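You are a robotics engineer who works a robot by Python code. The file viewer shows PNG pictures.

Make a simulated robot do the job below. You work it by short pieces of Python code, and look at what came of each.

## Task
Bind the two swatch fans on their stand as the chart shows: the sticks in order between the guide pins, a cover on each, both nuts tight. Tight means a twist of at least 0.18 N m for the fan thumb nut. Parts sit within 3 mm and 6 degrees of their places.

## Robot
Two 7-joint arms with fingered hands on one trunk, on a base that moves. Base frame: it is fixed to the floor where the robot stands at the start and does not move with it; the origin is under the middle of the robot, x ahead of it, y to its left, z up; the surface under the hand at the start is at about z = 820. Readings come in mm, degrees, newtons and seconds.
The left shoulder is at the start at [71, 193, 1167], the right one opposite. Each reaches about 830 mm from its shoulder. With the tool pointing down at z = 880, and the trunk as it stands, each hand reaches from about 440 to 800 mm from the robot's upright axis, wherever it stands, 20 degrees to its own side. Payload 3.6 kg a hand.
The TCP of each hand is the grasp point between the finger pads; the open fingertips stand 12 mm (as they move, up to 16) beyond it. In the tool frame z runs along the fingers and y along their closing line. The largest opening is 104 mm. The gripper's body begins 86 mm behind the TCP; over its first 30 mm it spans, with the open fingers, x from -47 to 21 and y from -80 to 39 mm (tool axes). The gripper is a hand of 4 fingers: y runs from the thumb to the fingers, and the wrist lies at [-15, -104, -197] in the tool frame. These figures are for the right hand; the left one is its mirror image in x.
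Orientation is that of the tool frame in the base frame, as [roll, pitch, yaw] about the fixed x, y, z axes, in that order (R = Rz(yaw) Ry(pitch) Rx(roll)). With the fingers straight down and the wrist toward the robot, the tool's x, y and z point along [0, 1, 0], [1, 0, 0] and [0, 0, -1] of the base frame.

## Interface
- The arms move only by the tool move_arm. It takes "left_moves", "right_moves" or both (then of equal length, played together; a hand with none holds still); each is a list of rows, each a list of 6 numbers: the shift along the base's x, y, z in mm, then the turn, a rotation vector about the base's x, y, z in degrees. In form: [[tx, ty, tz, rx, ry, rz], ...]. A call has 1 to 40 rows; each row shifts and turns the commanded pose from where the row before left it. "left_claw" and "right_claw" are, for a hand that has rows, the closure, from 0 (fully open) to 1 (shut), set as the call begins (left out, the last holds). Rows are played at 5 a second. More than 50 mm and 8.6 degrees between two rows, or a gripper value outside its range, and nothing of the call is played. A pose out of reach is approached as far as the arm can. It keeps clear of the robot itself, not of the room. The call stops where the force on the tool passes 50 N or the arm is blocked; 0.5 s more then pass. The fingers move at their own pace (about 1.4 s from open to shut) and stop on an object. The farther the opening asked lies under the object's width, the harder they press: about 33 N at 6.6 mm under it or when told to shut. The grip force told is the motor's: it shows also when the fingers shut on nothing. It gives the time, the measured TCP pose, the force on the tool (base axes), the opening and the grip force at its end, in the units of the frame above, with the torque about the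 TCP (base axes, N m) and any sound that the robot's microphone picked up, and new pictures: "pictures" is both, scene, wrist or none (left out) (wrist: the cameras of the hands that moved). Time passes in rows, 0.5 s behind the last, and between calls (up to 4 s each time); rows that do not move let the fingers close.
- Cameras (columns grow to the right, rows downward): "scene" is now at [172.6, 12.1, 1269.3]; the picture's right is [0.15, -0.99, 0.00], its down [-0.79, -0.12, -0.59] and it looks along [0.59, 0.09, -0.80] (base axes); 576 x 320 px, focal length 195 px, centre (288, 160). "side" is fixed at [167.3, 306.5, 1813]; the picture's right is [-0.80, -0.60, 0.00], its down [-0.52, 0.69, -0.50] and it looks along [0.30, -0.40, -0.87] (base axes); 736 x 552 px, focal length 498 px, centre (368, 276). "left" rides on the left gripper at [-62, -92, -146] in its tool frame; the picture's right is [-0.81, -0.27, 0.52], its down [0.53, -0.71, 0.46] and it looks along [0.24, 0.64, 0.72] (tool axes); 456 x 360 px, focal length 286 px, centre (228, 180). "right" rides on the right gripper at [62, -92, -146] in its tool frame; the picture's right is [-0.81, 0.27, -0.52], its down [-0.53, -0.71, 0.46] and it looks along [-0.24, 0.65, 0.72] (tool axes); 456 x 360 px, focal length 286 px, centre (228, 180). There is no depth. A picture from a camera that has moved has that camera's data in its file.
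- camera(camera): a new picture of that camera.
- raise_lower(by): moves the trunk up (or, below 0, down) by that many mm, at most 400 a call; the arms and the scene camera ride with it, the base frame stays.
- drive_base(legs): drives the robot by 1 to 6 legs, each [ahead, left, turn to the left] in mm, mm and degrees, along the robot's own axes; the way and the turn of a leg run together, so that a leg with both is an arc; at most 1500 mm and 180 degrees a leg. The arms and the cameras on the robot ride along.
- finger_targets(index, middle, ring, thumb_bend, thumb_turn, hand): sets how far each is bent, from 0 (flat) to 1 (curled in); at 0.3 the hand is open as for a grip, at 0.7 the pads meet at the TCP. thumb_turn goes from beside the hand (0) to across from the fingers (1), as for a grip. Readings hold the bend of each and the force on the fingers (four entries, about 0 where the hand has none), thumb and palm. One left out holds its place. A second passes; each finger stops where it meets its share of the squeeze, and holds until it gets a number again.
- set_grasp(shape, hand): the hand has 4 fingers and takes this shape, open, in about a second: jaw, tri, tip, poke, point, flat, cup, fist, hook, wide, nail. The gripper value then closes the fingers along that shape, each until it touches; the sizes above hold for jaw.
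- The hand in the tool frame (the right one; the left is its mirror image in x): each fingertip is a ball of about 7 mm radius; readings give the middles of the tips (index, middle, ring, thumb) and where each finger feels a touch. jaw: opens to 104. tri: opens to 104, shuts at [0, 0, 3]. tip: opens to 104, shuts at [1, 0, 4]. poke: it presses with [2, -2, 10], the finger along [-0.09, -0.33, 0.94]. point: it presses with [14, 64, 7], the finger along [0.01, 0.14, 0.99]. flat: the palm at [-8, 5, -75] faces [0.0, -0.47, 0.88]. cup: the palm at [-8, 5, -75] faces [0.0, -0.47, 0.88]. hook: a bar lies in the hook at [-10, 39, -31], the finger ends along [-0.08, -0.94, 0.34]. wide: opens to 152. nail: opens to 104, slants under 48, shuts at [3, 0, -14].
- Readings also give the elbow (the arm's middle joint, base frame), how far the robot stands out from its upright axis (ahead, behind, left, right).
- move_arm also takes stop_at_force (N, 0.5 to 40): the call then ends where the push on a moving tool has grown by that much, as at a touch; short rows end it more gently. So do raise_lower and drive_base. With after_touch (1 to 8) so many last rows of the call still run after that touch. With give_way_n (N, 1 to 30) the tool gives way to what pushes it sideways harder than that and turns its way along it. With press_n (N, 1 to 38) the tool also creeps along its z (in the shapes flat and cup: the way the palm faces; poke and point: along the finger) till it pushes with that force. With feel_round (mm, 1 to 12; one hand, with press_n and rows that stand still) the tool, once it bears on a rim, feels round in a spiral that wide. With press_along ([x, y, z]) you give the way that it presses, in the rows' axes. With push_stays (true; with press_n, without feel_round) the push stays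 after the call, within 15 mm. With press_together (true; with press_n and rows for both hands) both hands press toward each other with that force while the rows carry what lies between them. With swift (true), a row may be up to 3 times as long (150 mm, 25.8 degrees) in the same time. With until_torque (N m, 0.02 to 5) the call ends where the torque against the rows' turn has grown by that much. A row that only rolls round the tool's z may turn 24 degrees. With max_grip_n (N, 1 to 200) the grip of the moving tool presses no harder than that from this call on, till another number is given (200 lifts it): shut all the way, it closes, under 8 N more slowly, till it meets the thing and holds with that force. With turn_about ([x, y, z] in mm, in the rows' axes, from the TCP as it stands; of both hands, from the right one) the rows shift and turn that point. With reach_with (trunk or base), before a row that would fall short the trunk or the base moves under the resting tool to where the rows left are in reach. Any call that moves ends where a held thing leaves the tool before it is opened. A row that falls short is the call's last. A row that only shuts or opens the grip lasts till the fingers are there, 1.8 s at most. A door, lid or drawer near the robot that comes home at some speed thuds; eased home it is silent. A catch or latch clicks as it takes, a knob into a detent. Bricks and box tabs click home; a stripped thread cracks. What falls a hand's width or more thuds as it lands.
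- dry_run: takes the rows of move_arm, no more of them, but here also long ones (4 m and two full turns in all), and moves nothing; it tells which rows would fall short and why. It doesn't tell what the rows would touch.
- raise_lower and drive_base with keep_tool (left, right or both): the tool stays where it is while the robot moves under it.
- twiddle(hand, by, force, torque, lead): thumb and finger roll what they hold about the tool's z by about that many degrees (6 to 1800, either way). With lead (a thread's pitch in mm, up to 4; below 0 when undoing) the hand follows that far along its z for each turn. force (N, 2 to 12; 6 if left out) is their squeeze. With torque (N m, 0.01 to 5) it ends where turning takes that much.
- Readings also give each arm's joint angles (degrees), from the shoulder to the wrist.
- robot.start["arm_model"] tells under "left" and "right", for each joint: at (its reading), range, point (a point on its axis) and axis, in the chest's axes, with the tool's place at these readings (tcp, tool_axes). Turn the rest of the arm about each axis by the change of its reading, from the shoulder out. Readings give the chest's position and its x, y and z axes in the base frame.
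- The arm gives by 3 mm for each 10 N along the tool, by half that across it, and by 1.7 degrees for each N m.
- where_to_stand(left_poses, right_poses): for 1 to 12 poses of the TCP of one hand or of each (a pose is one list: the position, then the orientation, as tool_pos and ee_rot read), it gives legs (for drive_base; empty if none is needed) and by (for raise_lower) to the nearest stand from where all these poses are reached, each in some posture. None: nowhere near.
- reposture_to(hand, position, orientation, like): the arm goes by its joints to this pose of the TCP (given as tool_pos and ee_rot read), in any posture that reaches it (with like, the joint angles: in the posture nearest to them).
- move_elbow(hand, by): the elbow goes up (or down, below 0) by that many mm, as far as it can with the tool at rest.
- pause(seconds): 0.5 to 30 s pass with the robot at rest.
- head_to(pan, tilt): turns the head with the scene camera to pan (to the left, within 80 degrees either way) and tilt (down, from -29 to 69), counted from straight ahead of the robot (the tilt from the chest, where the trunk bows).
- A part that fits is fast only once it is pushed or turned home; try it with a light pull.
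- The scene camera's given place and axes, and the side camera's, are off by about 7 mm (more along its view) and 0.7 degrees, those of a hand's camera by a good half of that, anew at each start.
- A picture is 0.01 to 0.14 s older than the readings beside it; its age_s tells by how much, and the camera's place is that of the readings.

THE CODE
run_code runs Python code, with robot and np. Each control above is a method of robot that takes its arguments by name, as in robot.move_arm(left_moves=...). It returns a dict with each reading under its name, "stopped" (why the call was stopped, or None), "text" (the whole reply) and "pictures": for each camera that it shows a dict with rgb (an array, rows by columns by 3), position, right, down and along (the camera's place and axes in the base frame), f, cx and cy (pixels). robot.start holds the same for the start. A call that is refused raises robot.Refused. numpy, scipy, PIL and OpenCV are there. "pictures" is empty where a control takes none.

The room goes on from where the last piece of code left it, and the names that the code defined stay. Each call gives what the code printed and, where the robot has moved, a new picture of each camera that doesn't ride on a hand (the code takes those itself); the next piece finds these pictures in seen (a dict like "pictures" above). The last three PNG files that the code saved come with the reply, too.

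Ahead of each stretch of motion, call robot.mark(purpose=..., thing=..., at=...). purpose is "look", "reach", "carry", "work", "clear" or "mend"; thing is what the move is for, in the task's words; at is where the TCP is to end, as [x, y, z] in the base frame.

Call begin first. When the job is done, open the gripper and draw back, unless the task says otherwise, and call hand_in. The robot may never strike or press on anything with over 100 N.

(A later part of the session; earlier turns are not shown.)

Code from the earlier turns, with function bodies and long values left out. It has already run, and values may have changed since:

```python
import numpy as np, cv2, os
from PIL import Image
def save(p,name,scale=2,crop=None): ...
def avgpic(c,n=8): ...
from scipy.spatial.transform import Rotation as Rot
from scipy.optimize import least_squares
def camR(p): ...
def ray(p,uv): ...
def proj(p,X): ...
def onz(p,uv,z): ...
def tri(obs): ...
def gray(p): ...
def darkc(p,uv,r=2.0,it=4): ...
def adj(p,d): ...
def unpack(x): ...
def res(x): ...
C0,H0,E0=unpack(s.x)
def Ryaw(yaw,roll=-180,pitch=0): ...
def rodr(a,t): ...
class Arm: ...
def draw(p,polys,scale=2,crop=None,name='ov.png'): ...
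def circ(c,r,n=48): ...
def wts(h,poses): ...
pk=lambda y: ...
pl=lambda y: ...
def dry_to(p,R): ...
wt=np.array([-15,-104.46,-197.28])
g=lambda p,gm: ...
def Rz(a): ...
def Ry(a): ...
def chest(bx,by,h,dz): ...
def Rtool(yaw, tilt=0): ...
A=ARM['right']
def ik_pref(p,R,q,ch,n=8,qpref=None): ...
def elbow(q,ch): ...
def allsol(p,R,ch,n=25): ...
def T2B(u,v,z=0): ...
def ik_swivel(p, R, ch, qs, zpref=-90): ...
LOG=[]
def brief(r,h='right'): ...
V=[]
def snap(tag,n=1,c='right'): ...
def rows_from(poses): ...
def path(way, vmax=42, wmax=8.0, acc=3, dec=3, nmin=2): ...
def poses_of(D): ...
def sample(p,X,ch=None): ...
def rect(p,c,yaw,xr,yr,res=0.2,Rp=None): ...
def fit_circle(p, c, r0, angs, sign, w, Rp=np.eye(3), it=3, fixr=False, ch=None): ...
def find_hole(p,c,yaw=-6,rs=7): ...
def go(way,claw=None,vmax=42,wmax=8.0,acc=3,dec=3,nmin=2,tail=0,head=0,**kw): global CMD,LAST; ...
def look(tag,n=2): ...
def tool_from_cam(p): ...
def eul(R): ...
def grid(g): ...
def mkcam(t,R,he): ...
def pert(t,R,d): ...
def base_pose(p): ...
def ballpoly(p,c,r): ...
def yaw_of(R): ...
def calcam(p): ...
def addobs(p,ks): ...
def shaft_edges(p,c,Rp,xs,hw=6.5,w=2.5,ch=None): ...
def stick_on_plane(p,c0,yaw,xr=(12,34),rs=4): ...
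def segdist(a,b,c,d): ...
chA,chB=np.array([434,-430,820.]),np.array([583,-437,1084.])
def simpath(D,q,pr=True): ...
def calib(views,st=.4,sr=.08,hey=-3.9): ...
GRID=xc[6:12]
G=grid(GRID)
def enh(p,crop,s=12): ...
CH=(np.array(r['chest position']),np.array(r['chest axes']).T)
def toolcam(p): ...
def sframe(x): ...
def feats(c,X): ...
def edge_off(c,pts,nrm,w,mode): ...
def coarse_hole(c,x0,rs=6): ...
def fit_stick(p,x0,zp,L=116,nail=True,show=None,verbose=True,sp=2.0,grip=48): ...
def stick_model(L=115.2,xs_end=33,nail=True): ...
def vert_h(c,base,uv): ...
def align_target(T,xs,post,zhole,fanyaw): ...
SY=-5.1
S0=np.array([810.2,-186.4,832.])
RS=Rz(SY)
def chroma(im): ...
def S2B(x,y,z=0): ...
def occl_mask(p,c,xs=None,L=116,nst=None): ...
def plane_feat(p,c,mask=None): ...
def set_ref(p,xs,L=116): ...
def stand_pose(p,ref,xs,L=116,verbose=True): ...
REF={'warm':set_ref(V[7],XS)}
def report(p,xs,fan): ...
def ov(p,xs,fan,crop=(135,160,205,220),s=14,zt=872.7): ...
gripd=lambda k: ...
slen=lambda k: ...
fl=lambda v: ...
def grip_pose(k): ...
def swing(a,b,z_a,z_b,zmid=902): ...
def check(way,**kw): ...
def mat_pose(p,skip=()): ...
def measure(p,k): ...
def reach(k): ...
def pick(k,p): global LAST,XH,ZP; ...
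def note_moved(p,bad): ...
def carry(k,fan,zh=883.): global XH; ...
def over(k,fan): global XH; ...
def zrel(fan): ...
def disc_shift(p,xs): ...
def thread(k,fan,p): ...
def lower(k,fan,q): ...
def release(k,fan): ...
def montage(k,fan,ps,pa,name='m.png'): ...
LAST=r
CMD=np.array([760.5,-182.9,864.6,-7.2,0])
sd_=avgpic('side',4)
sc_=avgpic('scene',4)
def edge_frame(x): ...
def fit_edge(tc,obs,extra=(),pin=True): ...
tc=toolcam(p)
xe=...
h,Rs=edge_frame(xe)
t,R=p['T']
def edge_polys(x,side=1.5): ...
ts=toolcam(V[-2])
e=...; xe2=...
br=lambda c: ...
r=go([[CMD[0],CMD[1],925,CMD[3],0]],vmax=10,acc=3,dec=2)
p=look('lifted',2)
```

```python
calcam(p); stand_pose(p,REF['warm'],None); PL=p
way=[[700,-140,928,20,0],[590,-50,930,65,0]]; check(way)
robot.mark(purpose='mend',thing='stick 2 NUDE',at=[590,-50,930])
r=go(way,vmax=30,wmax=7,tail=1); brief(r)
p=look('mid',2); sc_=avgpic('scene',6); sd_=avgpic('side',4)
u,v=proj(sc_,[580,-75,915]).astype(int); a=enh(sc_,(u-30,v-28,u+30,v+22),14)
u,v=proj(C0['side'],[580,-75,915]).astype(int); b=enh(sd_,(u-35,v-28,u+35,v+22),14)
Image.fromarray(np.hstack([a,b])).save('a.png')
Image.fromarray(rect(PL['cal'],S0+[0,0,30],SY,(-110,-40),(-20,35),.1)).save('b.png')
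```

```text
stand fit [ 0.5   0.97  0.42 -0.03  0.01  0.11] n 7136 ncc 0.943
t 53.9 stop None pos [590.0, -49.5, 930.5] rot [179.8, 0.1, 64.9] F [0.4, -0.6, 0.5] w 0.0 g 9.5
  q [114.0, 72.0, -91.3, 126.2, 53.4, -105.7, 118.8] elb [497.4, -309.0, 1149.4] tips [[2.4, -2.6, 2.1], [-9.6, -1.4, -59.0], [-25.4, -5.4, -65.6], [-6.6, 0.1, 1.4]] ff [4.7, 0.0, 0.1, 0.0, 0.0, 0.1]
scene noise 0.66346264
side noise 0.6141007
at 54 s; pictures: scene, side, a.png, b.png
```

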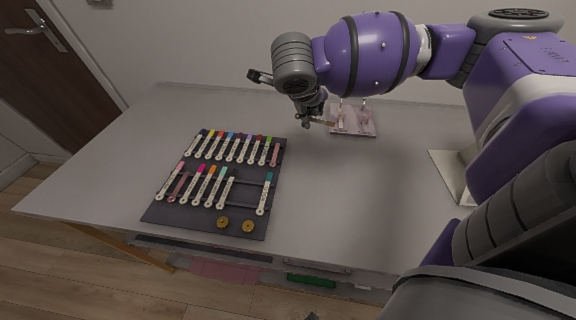

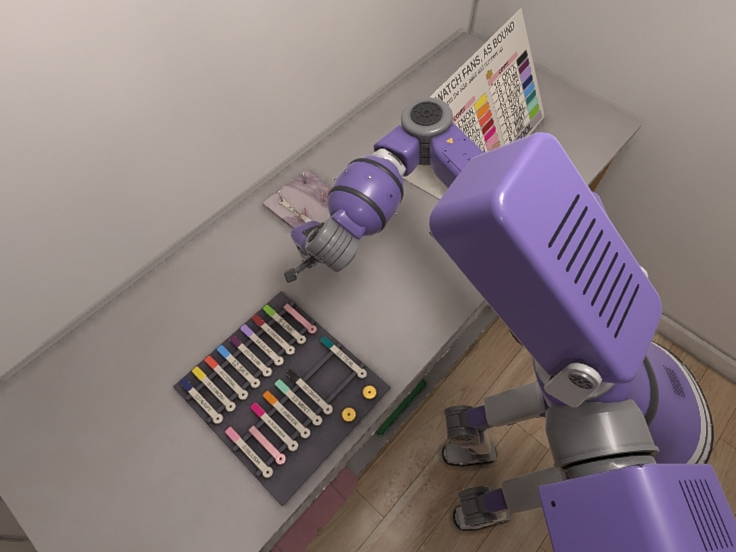

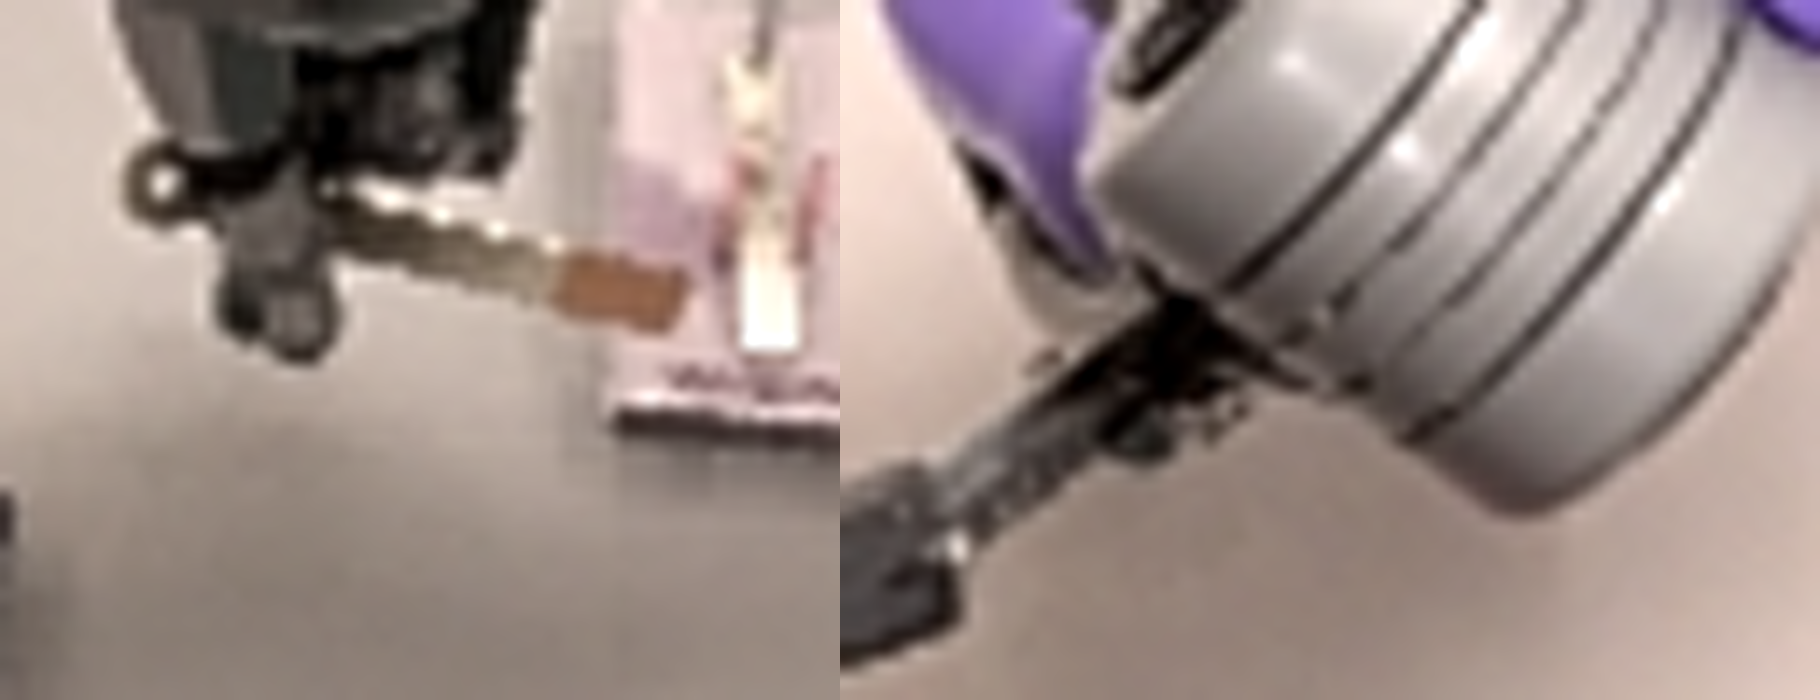

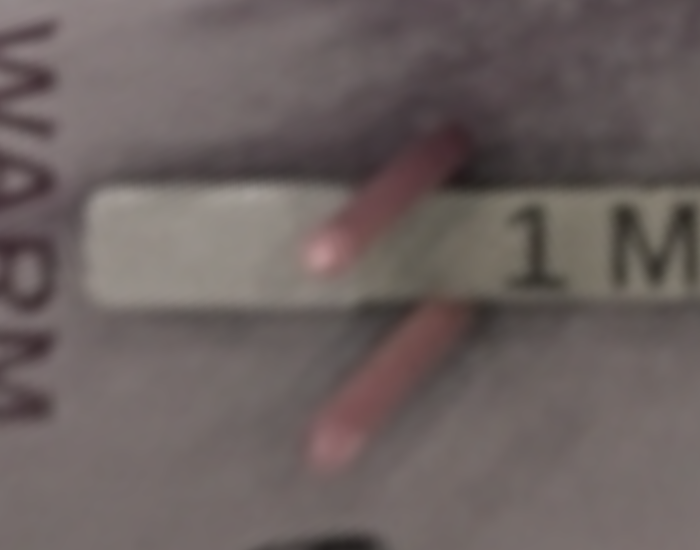

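```python
print([l for l in r['text'].split('\n') if not l.startswith('left')])
p=look('mid2',4); Image.fromarray(enh(p,(170,130,370,320),6)).save('r.png')
u,v=proj(sc_,[580,-75,915]).astype(int); f=sc_['f32'][v-22:v+2,u-24:u+24]; print(u,v)
f=np.clip((f/170)**.7*255,0,255).astype(np.uint8); Image.fromarray(cv2.resize(f,None,fx=26,fy=26,interpolation=cv2.INTER_NEAREST)).save('a.png')
print(sc_['position'])
```

```text
['t: 53.9', 'right_tool_pos: [590.0, -49.5, 930.5]', 'right_ee_rot: [179.8, 0.1, 64.9]', 'right_ft_force: [0.4, -0.6, 0.5]', 'right_wrist_torque: [0.0, -0.01, 0.0]', 'right_width: 0.0', 'right_grasp_force: 9.5', 'right_shape: tip', 'right_bend: [0.72, 1.0, 1.0, 0.7, 1.0]', 'right_finger forces: [4.7, 0.0, 0.1, 0.0, 0.0, 0.1]', 'right_fingertips: [[2.4, -2.6, 2.1], [-9.6, -1.4, -59.0], [-25.4, -5.4, -65.6], [-6.6, 0.1, 1.4]]', 'right_touch: [[1.3, 0.1, -14.9], -, -, -]', 'right_joint angles: [114.0, 72.0, -91.3, 126.2, 53.4, -105.7, 118.8]', 'right_elbow: [497.4, -309.0, 1149.4]', "right joints allow a turn about the tool's z of: [60.0, -270.0]", 'trunk travel left (down, up): [-398.0, 138.0]', 'robot x, y, heading: [25.9, -85.0, 42.7]', 'stands out: [555.0, 260.0, 549.0, 546.0]', 'chest position: [65.9, -51.8, 1169.9]', 'chest axes: [[0.6432, 0.596, -0.4806], [-0.6797, 0.7335, 0.0], [0.3525, 0.3267, 0.8769]]', 'head pan, tilt: [-39.9, 50.0]']
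316 131
[ 179.5  -18.2 1268. ]
at 54 s; pictures: r.png, a.png
```

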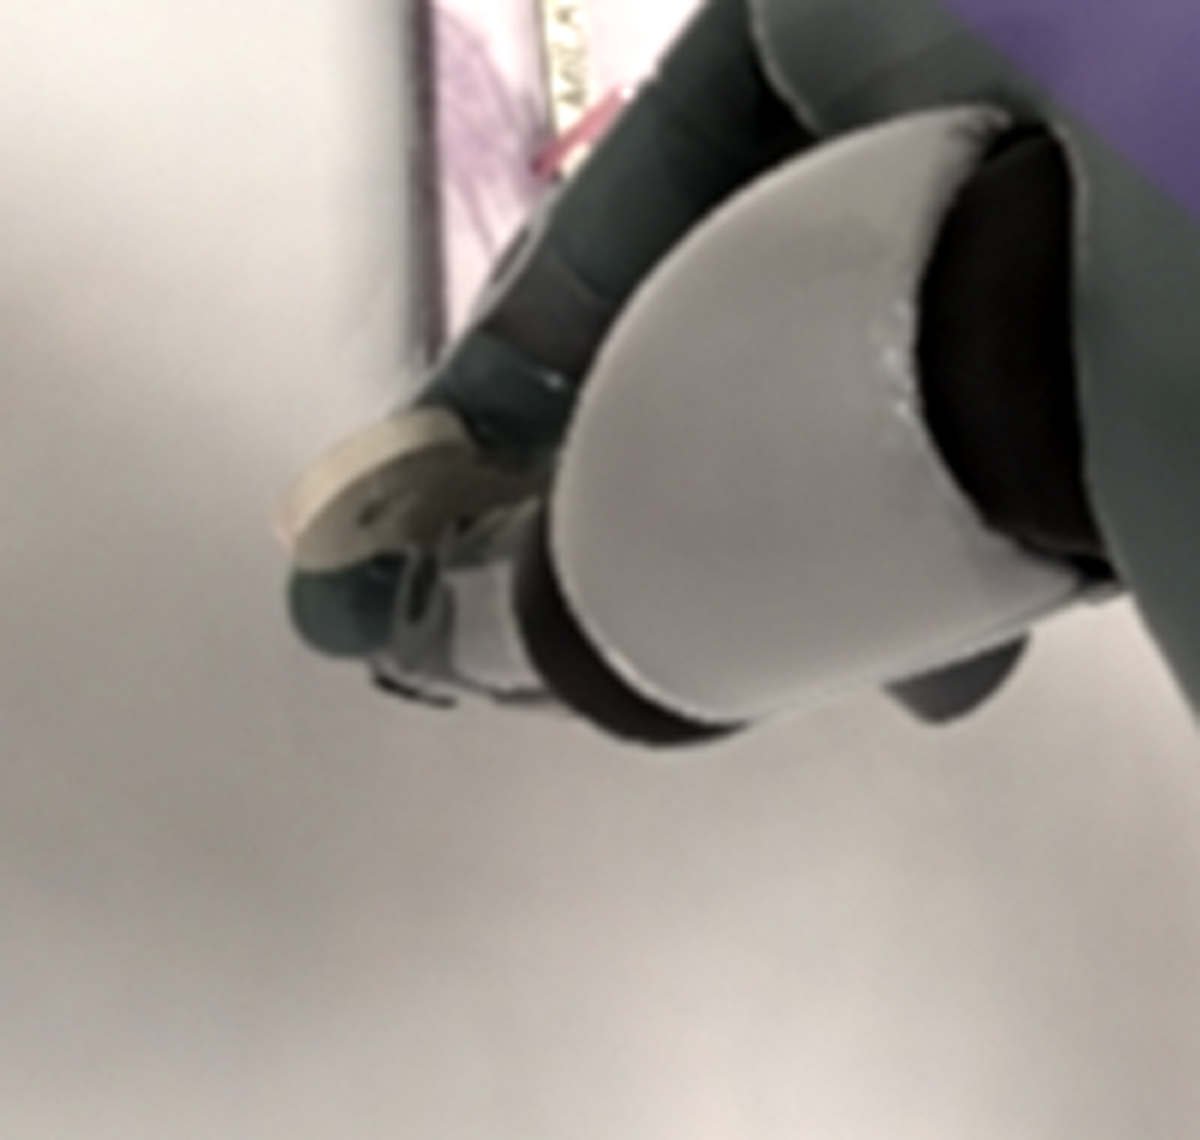

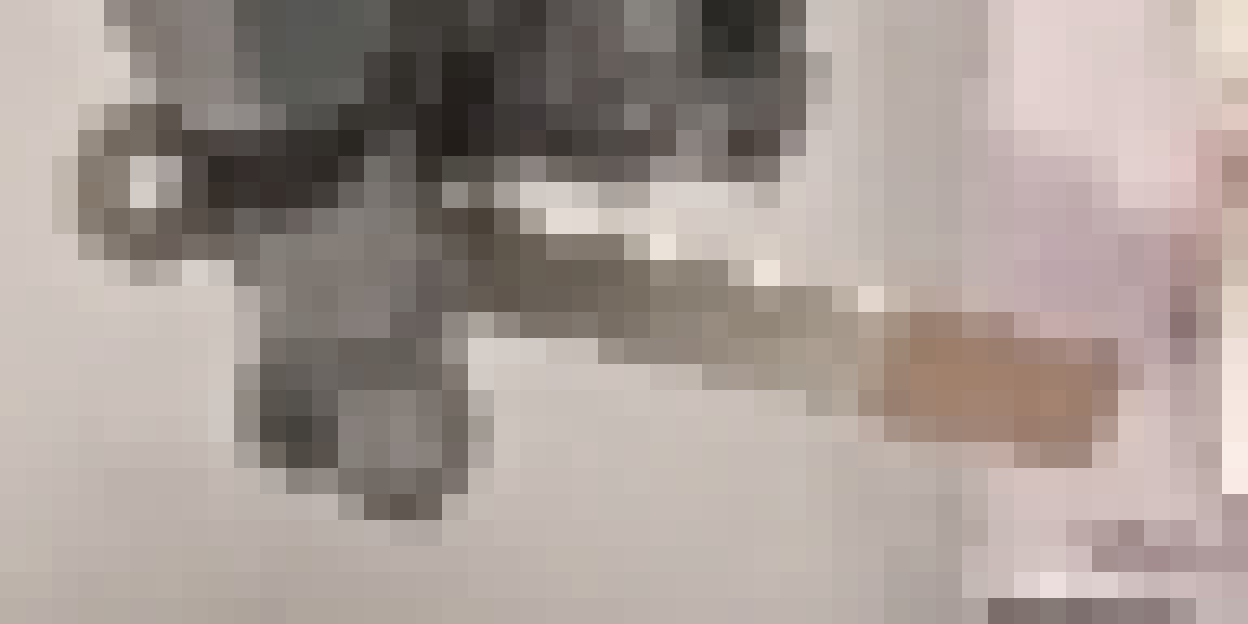

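```python
def refine_scene(s,pts):
    def res(d):
        c=adj(s,d); return np.r_[np.concatenate([(proj(c,X)-uv)/sg for X,uv,sg in pts]),d[:3]/5,d[3:]/.6]
    d=least_squares(res,np.zeros(6),loss='soft_l1').x; print('scene adj',d); return adj(s,d)
sA=adj(sc_,[1.7,-6.3,0,.2,-.5,-.2]); pts=[]
approx={'blush':(160,196),'cover1':(172,198),'fuchsia':(184,200.5),'amber':(196,202),'mint':(208,204),'teal':(260,211),'nutA':(222,221.5),'nutB':(247.5,226.5)}
for k in ['blush','fuchsia','amber','mint','teal','navy','lemon','coral','sky','plum','lilac','cherry','lime']:
    uv0=proj(sA,G[k]); uv=darkc(sc_,uv0,1.8); pts.append((G[k],uv,.3))
print(np.round([p_[1]-proj(sA,p_[0]) for p_ in pts],1).tolist())
pts.append((S2B(-135,35),(286+612/14,103+412/14),.7))
sB=refine_scene(sc_,pts); calcam(p); T=p['T']; print('tips in scene',proj(sB,T[0]+T[1]@[2.4,-2.6,2.1]),proj(sB,T[0]+T[1]@[-6.6,0.1,1.4]),'seen',(292+300/26,109+425/26),(292+400/26,109+450/26))
tc=toolcam(p)
ell=np.array([(300,545),(325,490),(380,462),(440,445),(325,568),(380,555)])/6+[170,130]
def res(x):
    h,Rs=edge_frame(x); r=[(proj(tc,h+1.5*Rs[:,2])-(232.5,215))/.7]
    for X,uv in [((0,0,0),(298,116)),((115,0,0),(334.9,124.6)),((86,0,0),(325.7,123.4))]: r.append((proj(sB,T[0]+T[1]@(h+Rs@np.array(X)))-uv)/.6)
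    a=np.linspace(0,2*np.pi,400); uv=proj(tc,h+np.stack([9*np.cos(a),9*np.sin(a),1.5+0*a],1)@Rs.T)
    r.append(np.linalg.norm(uv[None]-ell[:,None],axis=2).min(1)/1.); r.append([(Rs[:,2]@(np.array([1.3,0.1,-14.9])-h)+1.5)/1.5]); return np.concatenate(r)
s=least_squares(res,[20,-10,-20,-20,10,0]); xe=s.x; print(xe,s.fun); h,Rs=edge_frame(xe); print(Rs.T, 'touch in stick frame',Rs.T@(np.array([1.3,0.1,-14.9])-h))
Image.fromarray(np.hstack([draw(br(tc),edge_polys(xe),5,(190,140,370,300),None),draw(br(sB),[(T[0]+X@T[1].T,c_) for X,c_ in edge_polys(xe)],16,(285,90,345,140),None)])).save('a.png')
```

```text
[[-0.6, -1.4], [-0.8, -1.5], [-0.6, -1.5], [-0.9, -1.4], [-0.7, -1.2], [0.8, 2.4], [-0.2, -1.2], [1.0, 2.1], [0.8, 2.3], [0.8, 2.0], [-0.3, -1.1], [-0.3, -1.2], [-0.3, -1.2]]
scene adj [ -5.32 -11.28  -6.64   0.5   -1.31   0.13]
tips in scene [303.5  125.99] [307.  126.2] seen (303.53846153846155, 125.34615384615384) (307.38461538461536, 126.3076923076923)
[ 16.93 -12.58 -29.96 -41.17   9.63  21.98] [ 0.88 -0.9  -1.2   0.97  0.26  0.82  0.66 -0.55  2.78  0.37  0.09  0.25  1.09  1.61 -0.29]
[[-0.74  0.56  0.36]
 [-0.17  0.37 -0.91]
 [-0.65 -0.74 -0.18]] touch in stick frame [24.21 -6.47 -1.94]
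at 54 s; pictures: a.png
```

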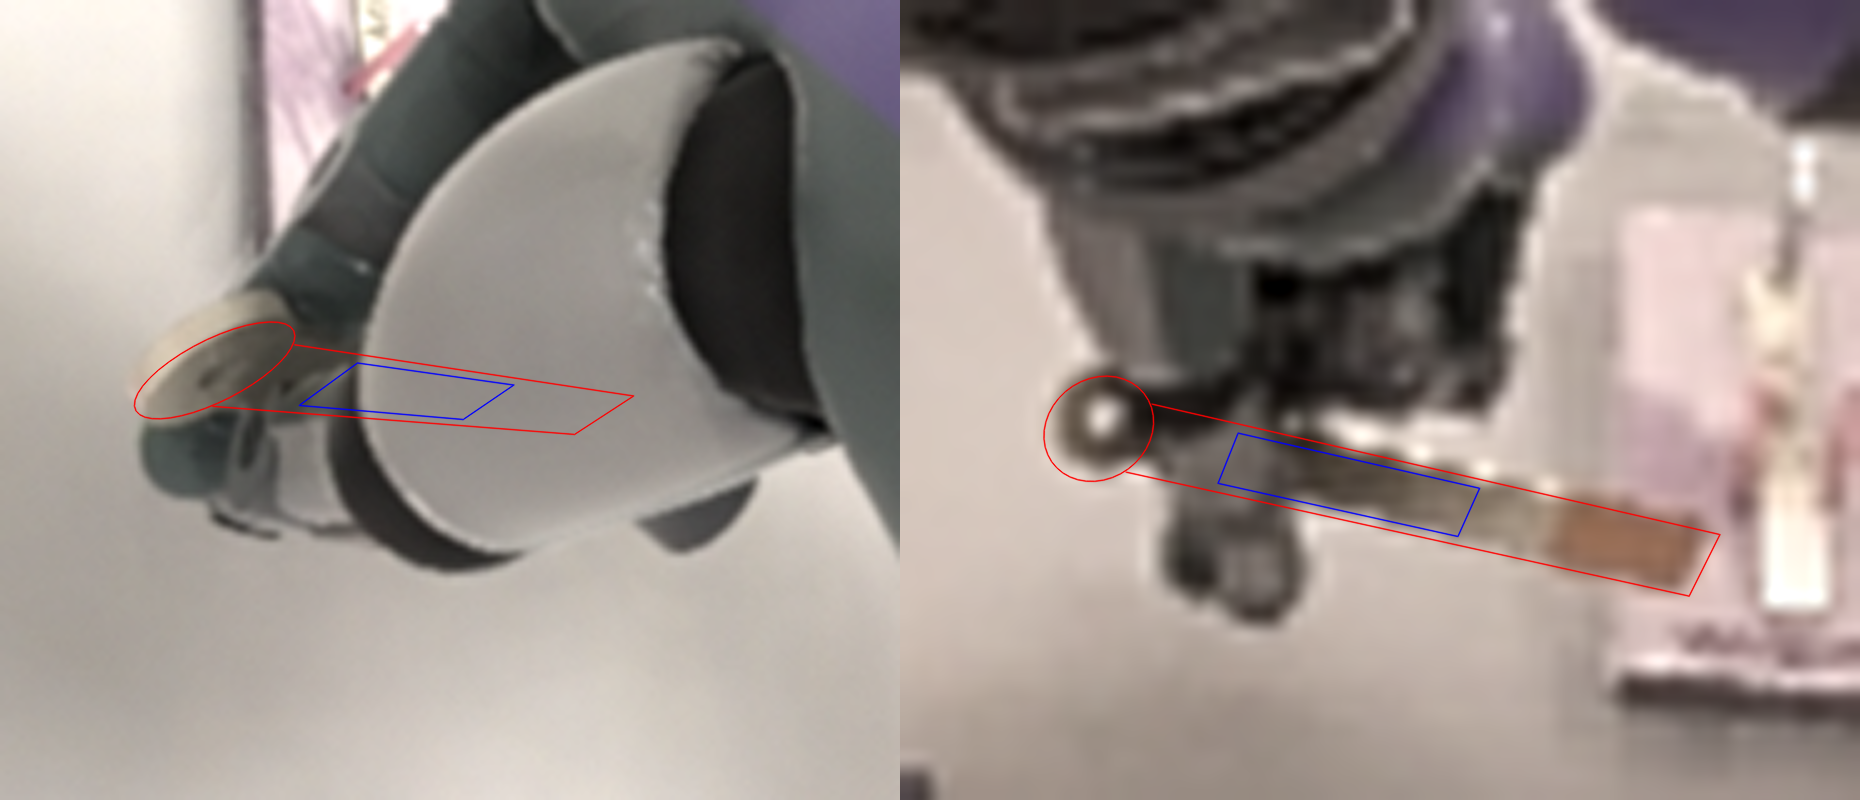

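```python
tc4=toolcam(V[3])
def onx(c,uv,x): d=ray(c,uv); return c['position']+d*(x-c['position'][0])/d[0]
for nm,uv,x in [('IP screw',(90+810/6,130+740/6),9),('IP rim low',(90+800/6,130+850/6),9),('thumb tip low',(90+735/6,130+770/6),3),('ring centre',(90+1080/6,130+790/6),0),('ring low',(90+1100/6,130+925/6),0),('base low',(90+1380/6,130+775/6),0),('idx DIP',(90+940/6,130+380/6),0),('idx PIP',(90+1060/6,130+240/6),0)]:
    print(nm,onx(tc4,uv,x))
s0=robot.start['pictures']['scene']; print(V[3]['r']['right_fingertips'])
# side-on view of the gripping hand from the head camera, earlier picture over the post
Image.fromarray(enh(sc_,(270,60,350,140),12)).save('a.png')
sd_=avgpic('side',2)
```

```text
IP screw [  9.   -29.34 -19.65]
IP rim low [  9.   -40.66 -24.56]
thumb tip low [  3.   -20.36  10.36]
ring centre [  0.   -37.15 -47.65]
ring low [  0.   -48.38 -53.13]
base low [ -0.   -44.35 -76.98]
idx DIP [ 0.   28.02 -1.97]
idx PIP [  0.    37.63 -21.53]
[[0.2, 16.1, 4.6], [-9.0, -4.2, -46.8], [-23.9, -7.7, -55.9], [-0.4, -17.9, 3.1]]
side noise 0.40859735
at 54 s; pictures: a.png
```

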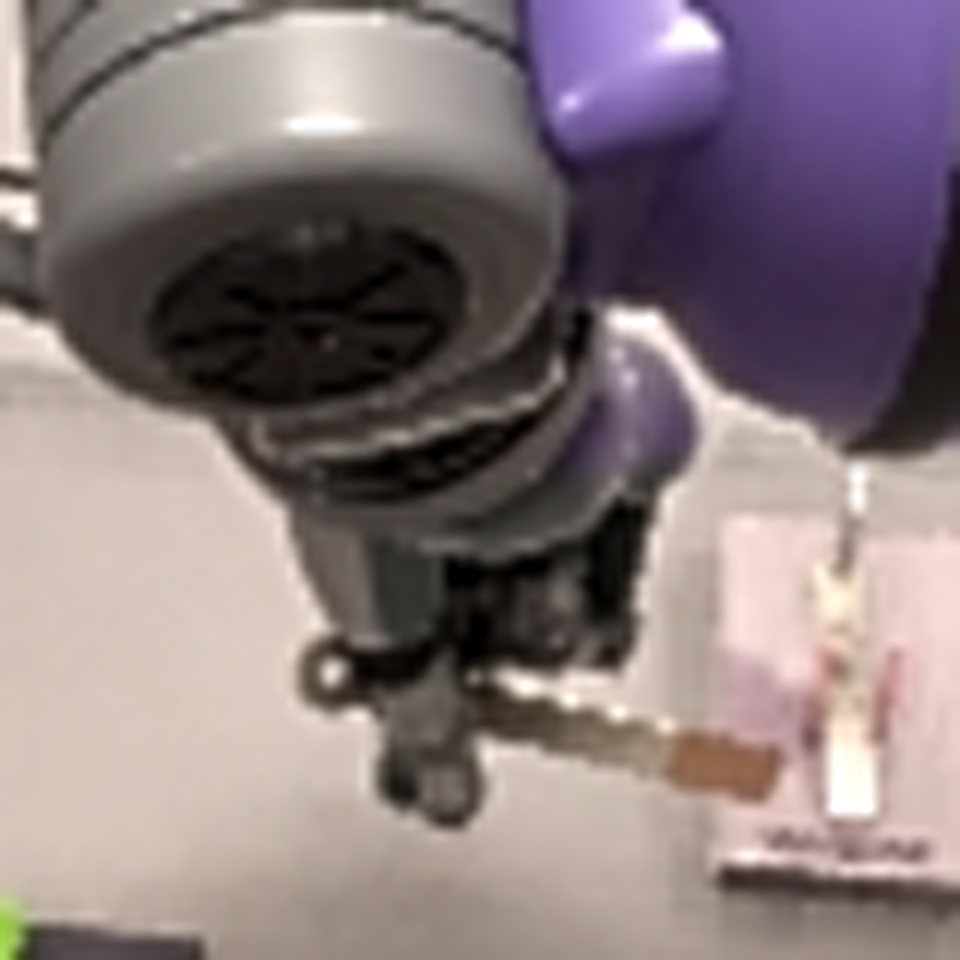

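```python
RM=Rz(GRID[3]); M0=np.r_[G['milk'][:2],0]
def toM(X): return (np.array(X)-M0)@RM
def hand_R(xe,pitch,lean,psi=0):
    h,Rs=edge_frame(xe); e1=np.array([np.cos(np.radians(pitch)),0,-np.sin(np.radians(pitch))]); side=np.array([0,1.,0]); up=np.cross(e1,side)
    n=np.cos(np.radians(lean))*side+np.sin(np.radians(lean))*up; e3=-n; e2=np.cross(e3,e1)*np.sign(np.linalg.det(Rs))
    return RM@Rz(psi)@np.stack([e1,e2,e3],1)@Rs.T
boxes={'rail1':([8,-45,824],[16,240,837]),'rail2':([74,-45,824],[82,240,837]),'teal':([-9,-39,837],[116,-25,840]),'onyx':([-9,57,837],[116,76,840]),'mat':([-60,-50,820],[280,260,824]),'far':([136,-50,837],[260,240,840]),'nutB':([-52,-26,824],[-23,3,838])}
def dbox(X,b): return np.linalg.norm(np.maximum(0,np.maximum(np.array(b[0])-X,X-np.array(b[1]))))
def spheres(op):
    d=(20-op)/2
    return {'tt':([0,-17.9+d,3],7.5),'tm':([0,-23.5+d*.85,-8],8.5),'ip':([0,-29+d*.7,-20],12),'ring':([0,-37+d*.5,-48],15),'base':([0,-40,-85],26),'it':([1,16-d,4],7.5),'dip':([1,25-d*.8,-14],9),'pip':([1,36-d*.5,-35],10),'mid':([-12,22,-38],11),'rng':([-30,22,-42],11),'ttx':([-6.6,0,1.4],7.5),'cam':([62,-92,-146],30)}
h,Rs=edge_frame(xe); print('det',np.linalg.det(Rs))
for lean in [12,20,28]:
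  for hx in [8,12]:
    R=hand_R(xe,14,lean)
    for z in np.arange(834,860,.5):
        t=M0+RM@np.array([hx,19,0])-R@h; t[2]=z
        cl=min((dbox(toM(t+R@np.array(c_)),b)-r_,nm,bn,op) for op in (4,14) for nm,(c_,r_) in spheres(op).items() for bn,b in boxes.items())
        if cl[0]>1.5: break
    print(lean,hx,'t',t,'tool z',R[:,2],cl,'stick low edge',[toM(t+R@(h+Rs@np.array([s_,-6,0]))).round(1).tolist() for s_ in (24,66,115)],'tips',toM(t+R@[0,-14,3]).round(1),toM(t+R@[1,13,4]).round(1))
    q,ok=A.ik(CH[1].T@(t-CH[0]),CH[1].T@R,[100,63,-100,128,51,-45,38]); print('    ',ok,q.round(),elbow(q,CH).round(),'wrist',(t+R@wt).round())
```

```text
det 1.0000000000000004
12 8 t [420.16 105.27 850.5 ] tool z [ 0.18  0.35 -0.92] (np.float64(1.7325327100482948), 'tt', 'rail1', 14) stick low edge [[29.9, 20.2, 864.5], [70.6, 20.2, 854.4], [118.2, 20.2, 842.5]] tips [ 24.1  18.8 842.7] [ 41.7  37.3 851.7]
     False [ 73.  57. -89. 141. -13. -80.  99.] [ 477. -271. 1029.] wrist [317. -35. 992.]
12 12 t [424.14 104.86 845.5 ] tool z [ 0.18  0.35 -0.92] (np.float64(1.6293336533159248), 'tm', 'rail1', 14) stick low edge [[33.9, 20.2, 859.5], [74.6, 20.2, 849.4], [122.2, 20.2, 837.5]] tips [ 28.1  18.8 837.7] [ 45.7  37.3 846.7]
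     True [ 73.  58. -90. 141. -14. -79. 100.] [ 478. -274. 1032.] wrist [321. -35. 987.]
20 8 t [420.73 107.76 851.5 ] tool z [ 0.21  0.46 -0.86] (np.float64(1.7349293027352584), 'tt', 'rail1', 14) stick low edge [[29.9, 21.1, 864.5], [70.7, 21.1, 854.4], [118.2, 21.1, 842.5]] tips [ 24.2  22.8 842.7] [ 42.3  39.3 854.1]
     True [ 67.  58. -87. 141. -25. -78. 106.] [ 467. -286. 1019.] wrist [311. -46. 971.]
20 12 t [424.71 107.34 848.  ] tool z [ 0.21  0.46 -0.86] (np.float64(1.752026248626656), 'tm', 'rail1', 14) stick low edge [[33.9, 21.1, 861.0], [74.7, 21.1, 850.9], [122.2, 21.1, 839.0]] tips [ 28.2  22.8 839.2] [ 46.3  39.3 850.6]
     True [ 66.  59. -87. 140. -25. -77. 106.] [ 466. -288. 1020.] wrist [315. -47. 968.]
28 8 t [421.36 110.03 852.  ] tool z [ 0.24  0.57 -0.79] (np.float64(1.6933094520220546), 'tt', 'rail1', 14) stick low edge [[30.0, 21.8, 863.8], [70.8, 21.8, 853.7], [118.3, 21.8, 841.8]] tips [ 24.4  26.7 842.4] [ 43.   40.9 855.9]
     True [ 60.  58. -85. 138. -37. -76. 113.] [ 454. -296. 1006.] wrist [305. -55. 949.]
28 12 t [425.33 109.62 850.  ] tool z [ 0.24  0.57 -0.79] (np.float64(1.6230101577504925), 'tm', 'rail1', 14) stick low edge [[34.0, 21.8, 861.8], [74.8, 21.8, 851.7], [122.3, 21.8, 839.8]] tips [ 28.4  26.7 840.4] [ 47.   40.9 853.9]
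     True [ 60.  59. -85. 138. -37. -76. 114.] [ 454. -298. 1007.] wrist [309. -55. 947.]
at 54 s; pictures: none, as the robot has not moved
```

```python
def Rx(a): return Rot.from_euler('x',a,degrees=True).as_matrix()
def Rtool(yaw,tilt=0,roll=0): return Ryaw(yaw)@Ry(tilt)@Rx(roll)
def angles(R):
    a=Rot.from_matrix(R@Rx(180)).as_euler('ZYX',degrees=True); return np.array([a[0],-a[1],a[2]])
pad=lambda w:list(w)+[0.]*(6-len(w))
def poses_of(D): return [(np.array(d[:3]),Rtool(*d[3:])) for d in D]
def simpath(D,q,pr=False):
    q=np.array(q); out=[]
    for d in D:
        q,ok=A.ik(CH[1].T@(d[:3]-CH[0]),CH[1].T@Rtool(*d[3:]),q); pts=A.fk(q,True)[2]@CH[1].T+CH[0]
        out.append((q,min(segdist(pts[3],pts[5],chA,chB),segdist(pts[3],pts[1],chA,chB)),ok,pts[3]))
    return out
def gorows(D,claw=None,tail=0,head=0,**kw):
    global CMD,LAST
    rows=[[0.]*6]*head+rows_from(poses_of(D))+[[0.]*6]*tail; assert len(rows)<=40,len(rows)
    if claw is not None: kw['right_claw']=float(claw)
    r=robot.move_arm(right_moves=rows,**kw); end=D[-1].copy()
    if r['stopped']:
        print('STOPPED',r['stopped']); pm=np.array(r['right_tool_pos']); S=np.vstack([a+(b-a)*np.linspace(0,1,21)[:,None] for a,b in zip(D[:-1],D[1:])]); end=S[np.linalg.norm(S[:,:3]-pm,axis=1).argmin()]
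    CMD=end[:5].copy() if abs(end[5])<1e-6 else end.copy(); LAST=r; LOG.append((CMD.copy(),{k:v for k,v in r.items() if k!='pictures'})); return r
def go(way,claw=None,vmax=42,wmax=8.0,acc=3,dec=3,nmin=2,tail=0,head=0,**kw):
    return gorows(path([pad(CMD)]+[pad(w) for w in way],vmax,wmax,acc,dec,nmin),claw,tail,head,**kw)
def check(way,**kw):
    D=path([pad(CMD)]+[pad(w) for w in way],**kw); tx=robot.dry_run(right_moves=rows_from(poses_of(D)))['text'].split('\n')[0]
    o=simpath(D,LAST['right_joint angles']); cl=min(x[1] for x in o)
    if 'every row' not in tx or cl<110: raise RuntimeError((tx,cl))
    return o
R=hand_R(xe,13,8,-72); an=angles(R); print(an,np.abs(Rtool(*an)-R).max())
low=min((R@np.array(c_))[2]-r_ for op in (0,10) for nm,(c_,r_) in spheres(op).items()); t=np.array([585,-75,820+2-low])
print(t,[(t+R@(h+Rs@np.array([s_,-6,0]))).round(1) for s_ in (0,24,115)],(t+R@[0,-11,3]),(t+R@[1,10,4]))
way=[[t[0],t[1],t[2]+25,*an],[*t,*an]]; o=check(way); print(o[-1])
robot.mark(purpose='mend',thing='stick 2 NUDE',at=fl(t))
r=go(way[:1],vmax=16,wmax=4,dec=2,tail=1); brief(r); print(r.get('right_touch'))
p=look('tbl0',2); sc_=avgpic('scene',4); u,v=proj(sc_,t+[0,-20,35]).astype(int)
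Image.fromarray(np.hstack([enh(p,(170,130,370,320),4),enh(sc_,(u-32,v-32,u+32,v+32),12)[:760]])).save('a.png')
```

```text
[ 60.08   5.36 -19.33] 3.885780586188048e-16
[585.   -75.   836.57] [array([573.9, -50. , 856.4]), array([578.8, -72.9, 851. ]), array([ 597.4, -159.6,  830.5])] [577.17 -69.79 830.13] [594.84 -79.47 836.2 ]
(array([ 110.84,   60.66, -120.74,  125.63,   29.84, -109.44,  150.62]), np.float64(199.20222508867548), True, array([ 512.27, -256.21, 1128.64]))
t 55.6 stop None pos [586.7, -75.5, 862.7] rot [160.5, -5.5, 60.0] F [-1.0, -0.3, 0.1] w 0.0 g 10.2
  q [99.8, 65.3, -102.4, 128.7, 26.1, -115.2, 141.0] elb [500.9, -282.5, 1108.5] tips [[2.4, -2.6, 2.1], [-9.6, -1.4, -59.0], [-25.4, -5.4, -65.6], [-7.6, 0.3, 1.0]] ff [4.6, 0.0, 0.1, 0.1, 0.0, 0.1]
[[0.4, 0.4, -15.0], None, None, None]
scene noise 0.6035023
at 56 s; pictures: scene, side, a.png
```

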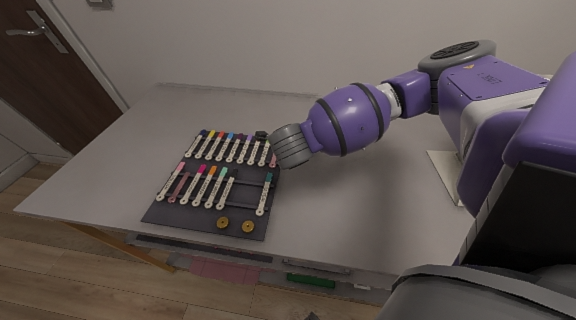

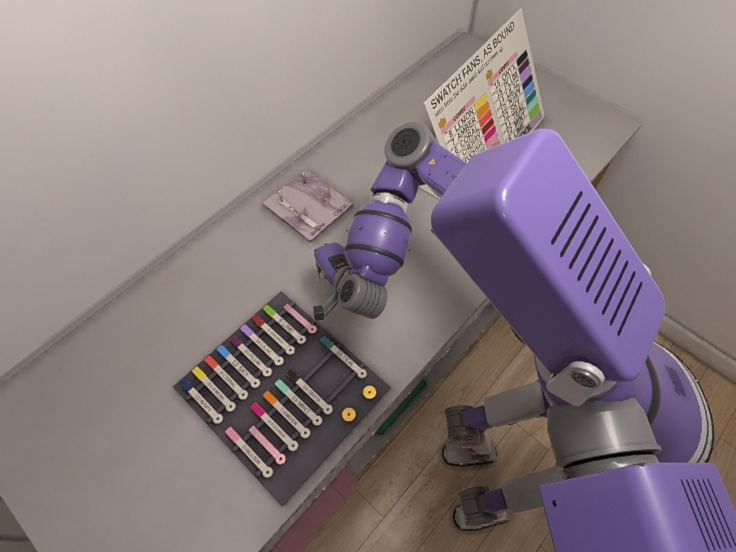

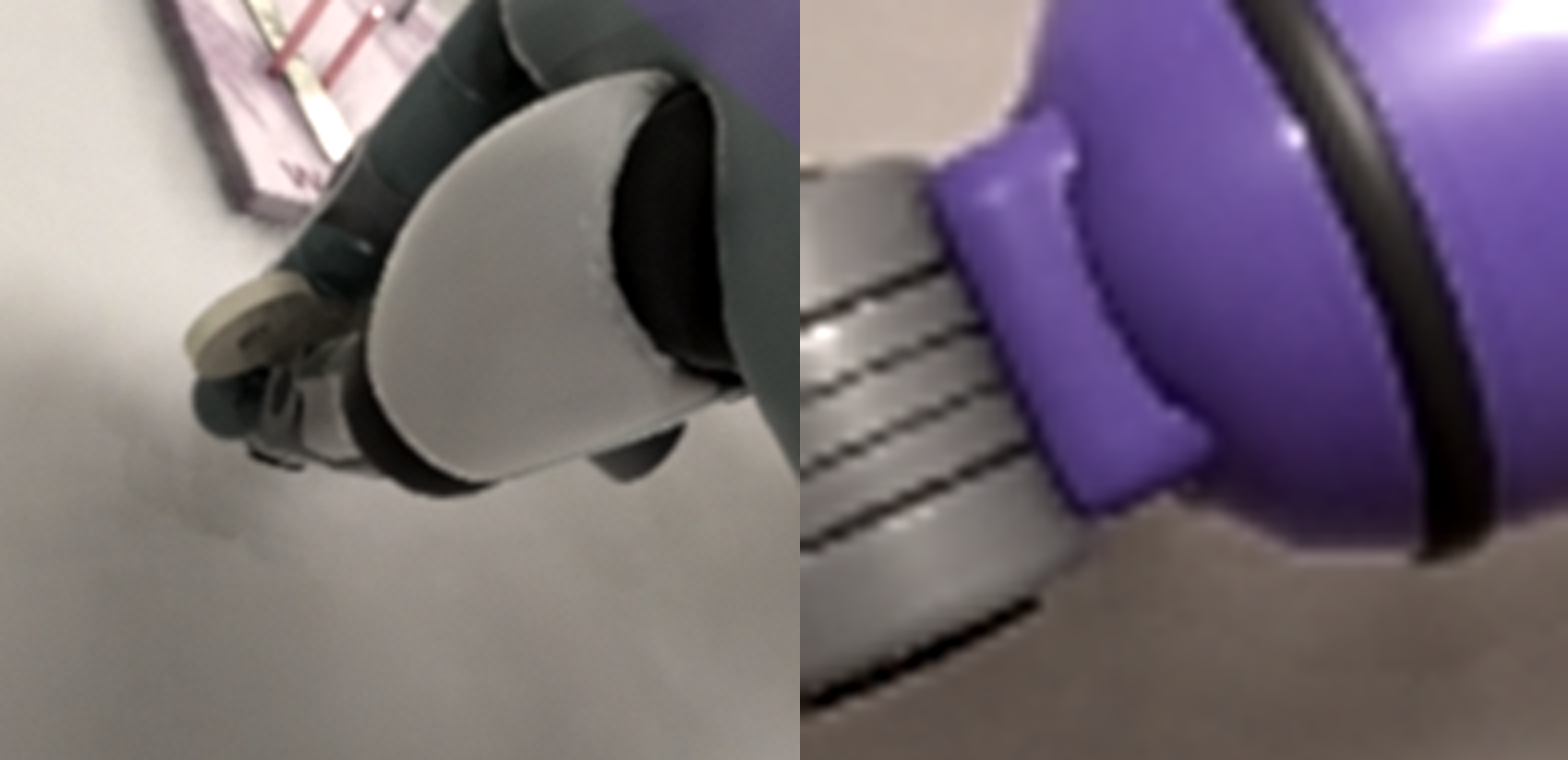

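```python
R=hand_R(xe,17,8,-48); an=angles(R)
low=min((R@np.array(c_))[2]-r_ for op in (0,10) for nm,(c_,r_) in spheres(op).items()); t=np.array([575,-68,820+1.5-low])
print(an,t,[(t+R@(h+Rs@np.array([s_,-6,0]))).round(1) for s_ in (0,24,115)])
way=[[t[0],t[1],t[2]+10,*an],[*t,*an]]; o=check(way); print(o[-1])
robot.mark(purpose='mend',thing='stick 2 NUDE',at=fl(t))
r=go(way,vmax=6,wmax=4,acc=2,dec=2,stop_at_force=3); brief(r); print(r.get('right_touch'))
p0_=look('tbl1',2)
r=robot.move_arm(right_moves=[[0]*6,[0]*6],right_claw=1-8/104); LAST=r; brief(r); print(r.get('right_touch'))
p=look('tbl2',2); sd_=avgpic('side',3); u,v=proj(C0['side'],t+[20,-20,0]).astype(int)
Image.fromarray(np.hstack([enh(p0_,(170,130,370,320),4),enh(p,(170,130,370,320),4)])).save('a.png'); Image.fromarray(enh(sd_,(u-45,v-45,u+45,v+35),9)).save('b.png')
```

```text
[ 83.76   8.33 -16.63] [575.  -68.  835.5] [array([555.6, -50.8, 857.1]), array([569.1, -69.4, 850.1]), array([ 620.3, -139.7,  823.5])]
(array([ 112.26,   74.55, -126.68,  134.77,    7.51,  -90.11,  135.  ]), np.float64(155.47711446642262), True, array([ 485.97, -328.01, 1137.67]))
t 58.0 stop None pos [575.3, -67.7, 837.8] rot [163.5, -8.5, 83.7] F [0.0, 0.3, 0.0] w 0.0 g 9.8
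  q [98.5, 77.1, -110.4, 135.2, 6.4, -90.4, 130.3] elb [475.0, -343.1, 1119.5] tips [[2.4, -2.6, 2.1], [-9.6, -1.4, -59.0], [-25.4, -5.4, -65.6], [-7.6, 0.3, 1.0]] ff [4.5, 0.0, 0.1, 0.1, 0.2, 0.0]
[[1.1, 0.7, -14.7], None, None, None]
t 59.7 stop None pos [575.4, -67.6, 838.2] rot [163.5, -8.5, 83.7] F [0.6, -1.0, 0.5] w 7.9 g 0.2
  q [98.5, 77.1, -110.4, 135.2, 6.4, -90.4, 130.2] elb [475.0, -343.1, 1119.5] tips [[1.5, 11.1, 3.7], [-8.2, -3.2, -47.8], [-26.0, -6.5, -55.0], [0.0, -12.0, 3.0]] ff [0.0, 0.1, 0.0, 0.1, 0.0, 0.0]
None
side noise 0.54734325
at 60 s; pictures: scene, side, a.png, b.png
```

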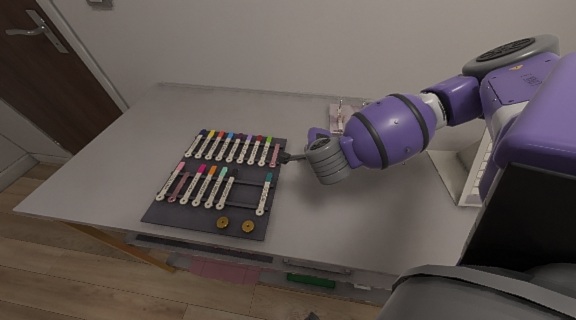

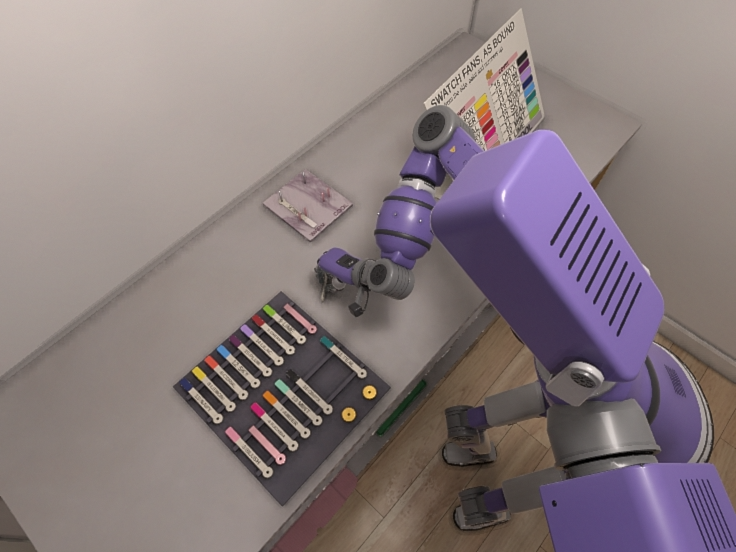

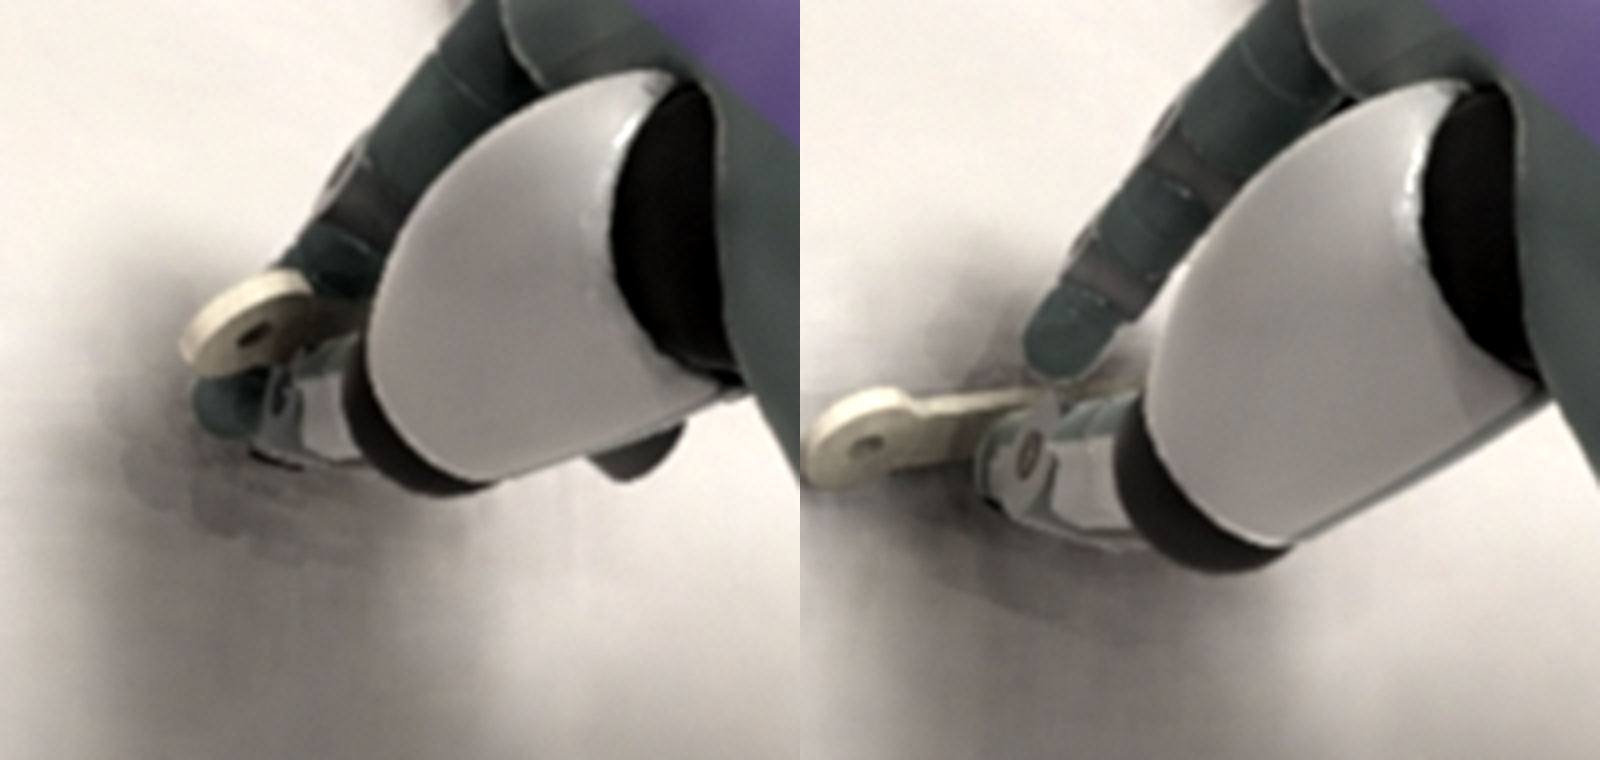

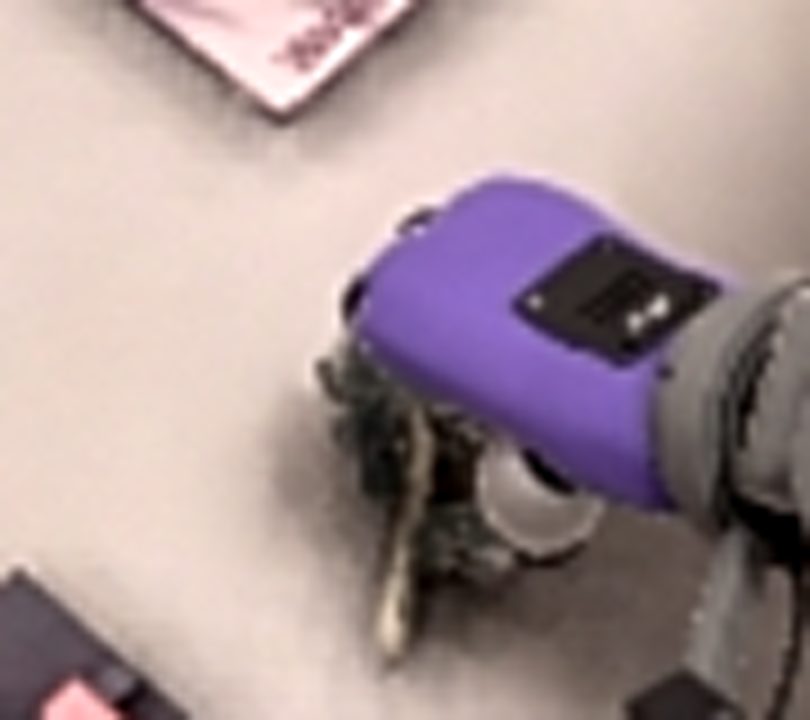

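```python
p=look('tbl3',4); c=calcam(p); t,R=p['T']; print(t)
Image.fromarray(enh(p,(160,190,280,280),12)).save('a.png')
```

```text
[575.3  -67.35 837.74]
at 60 s; pictures: a.png
```

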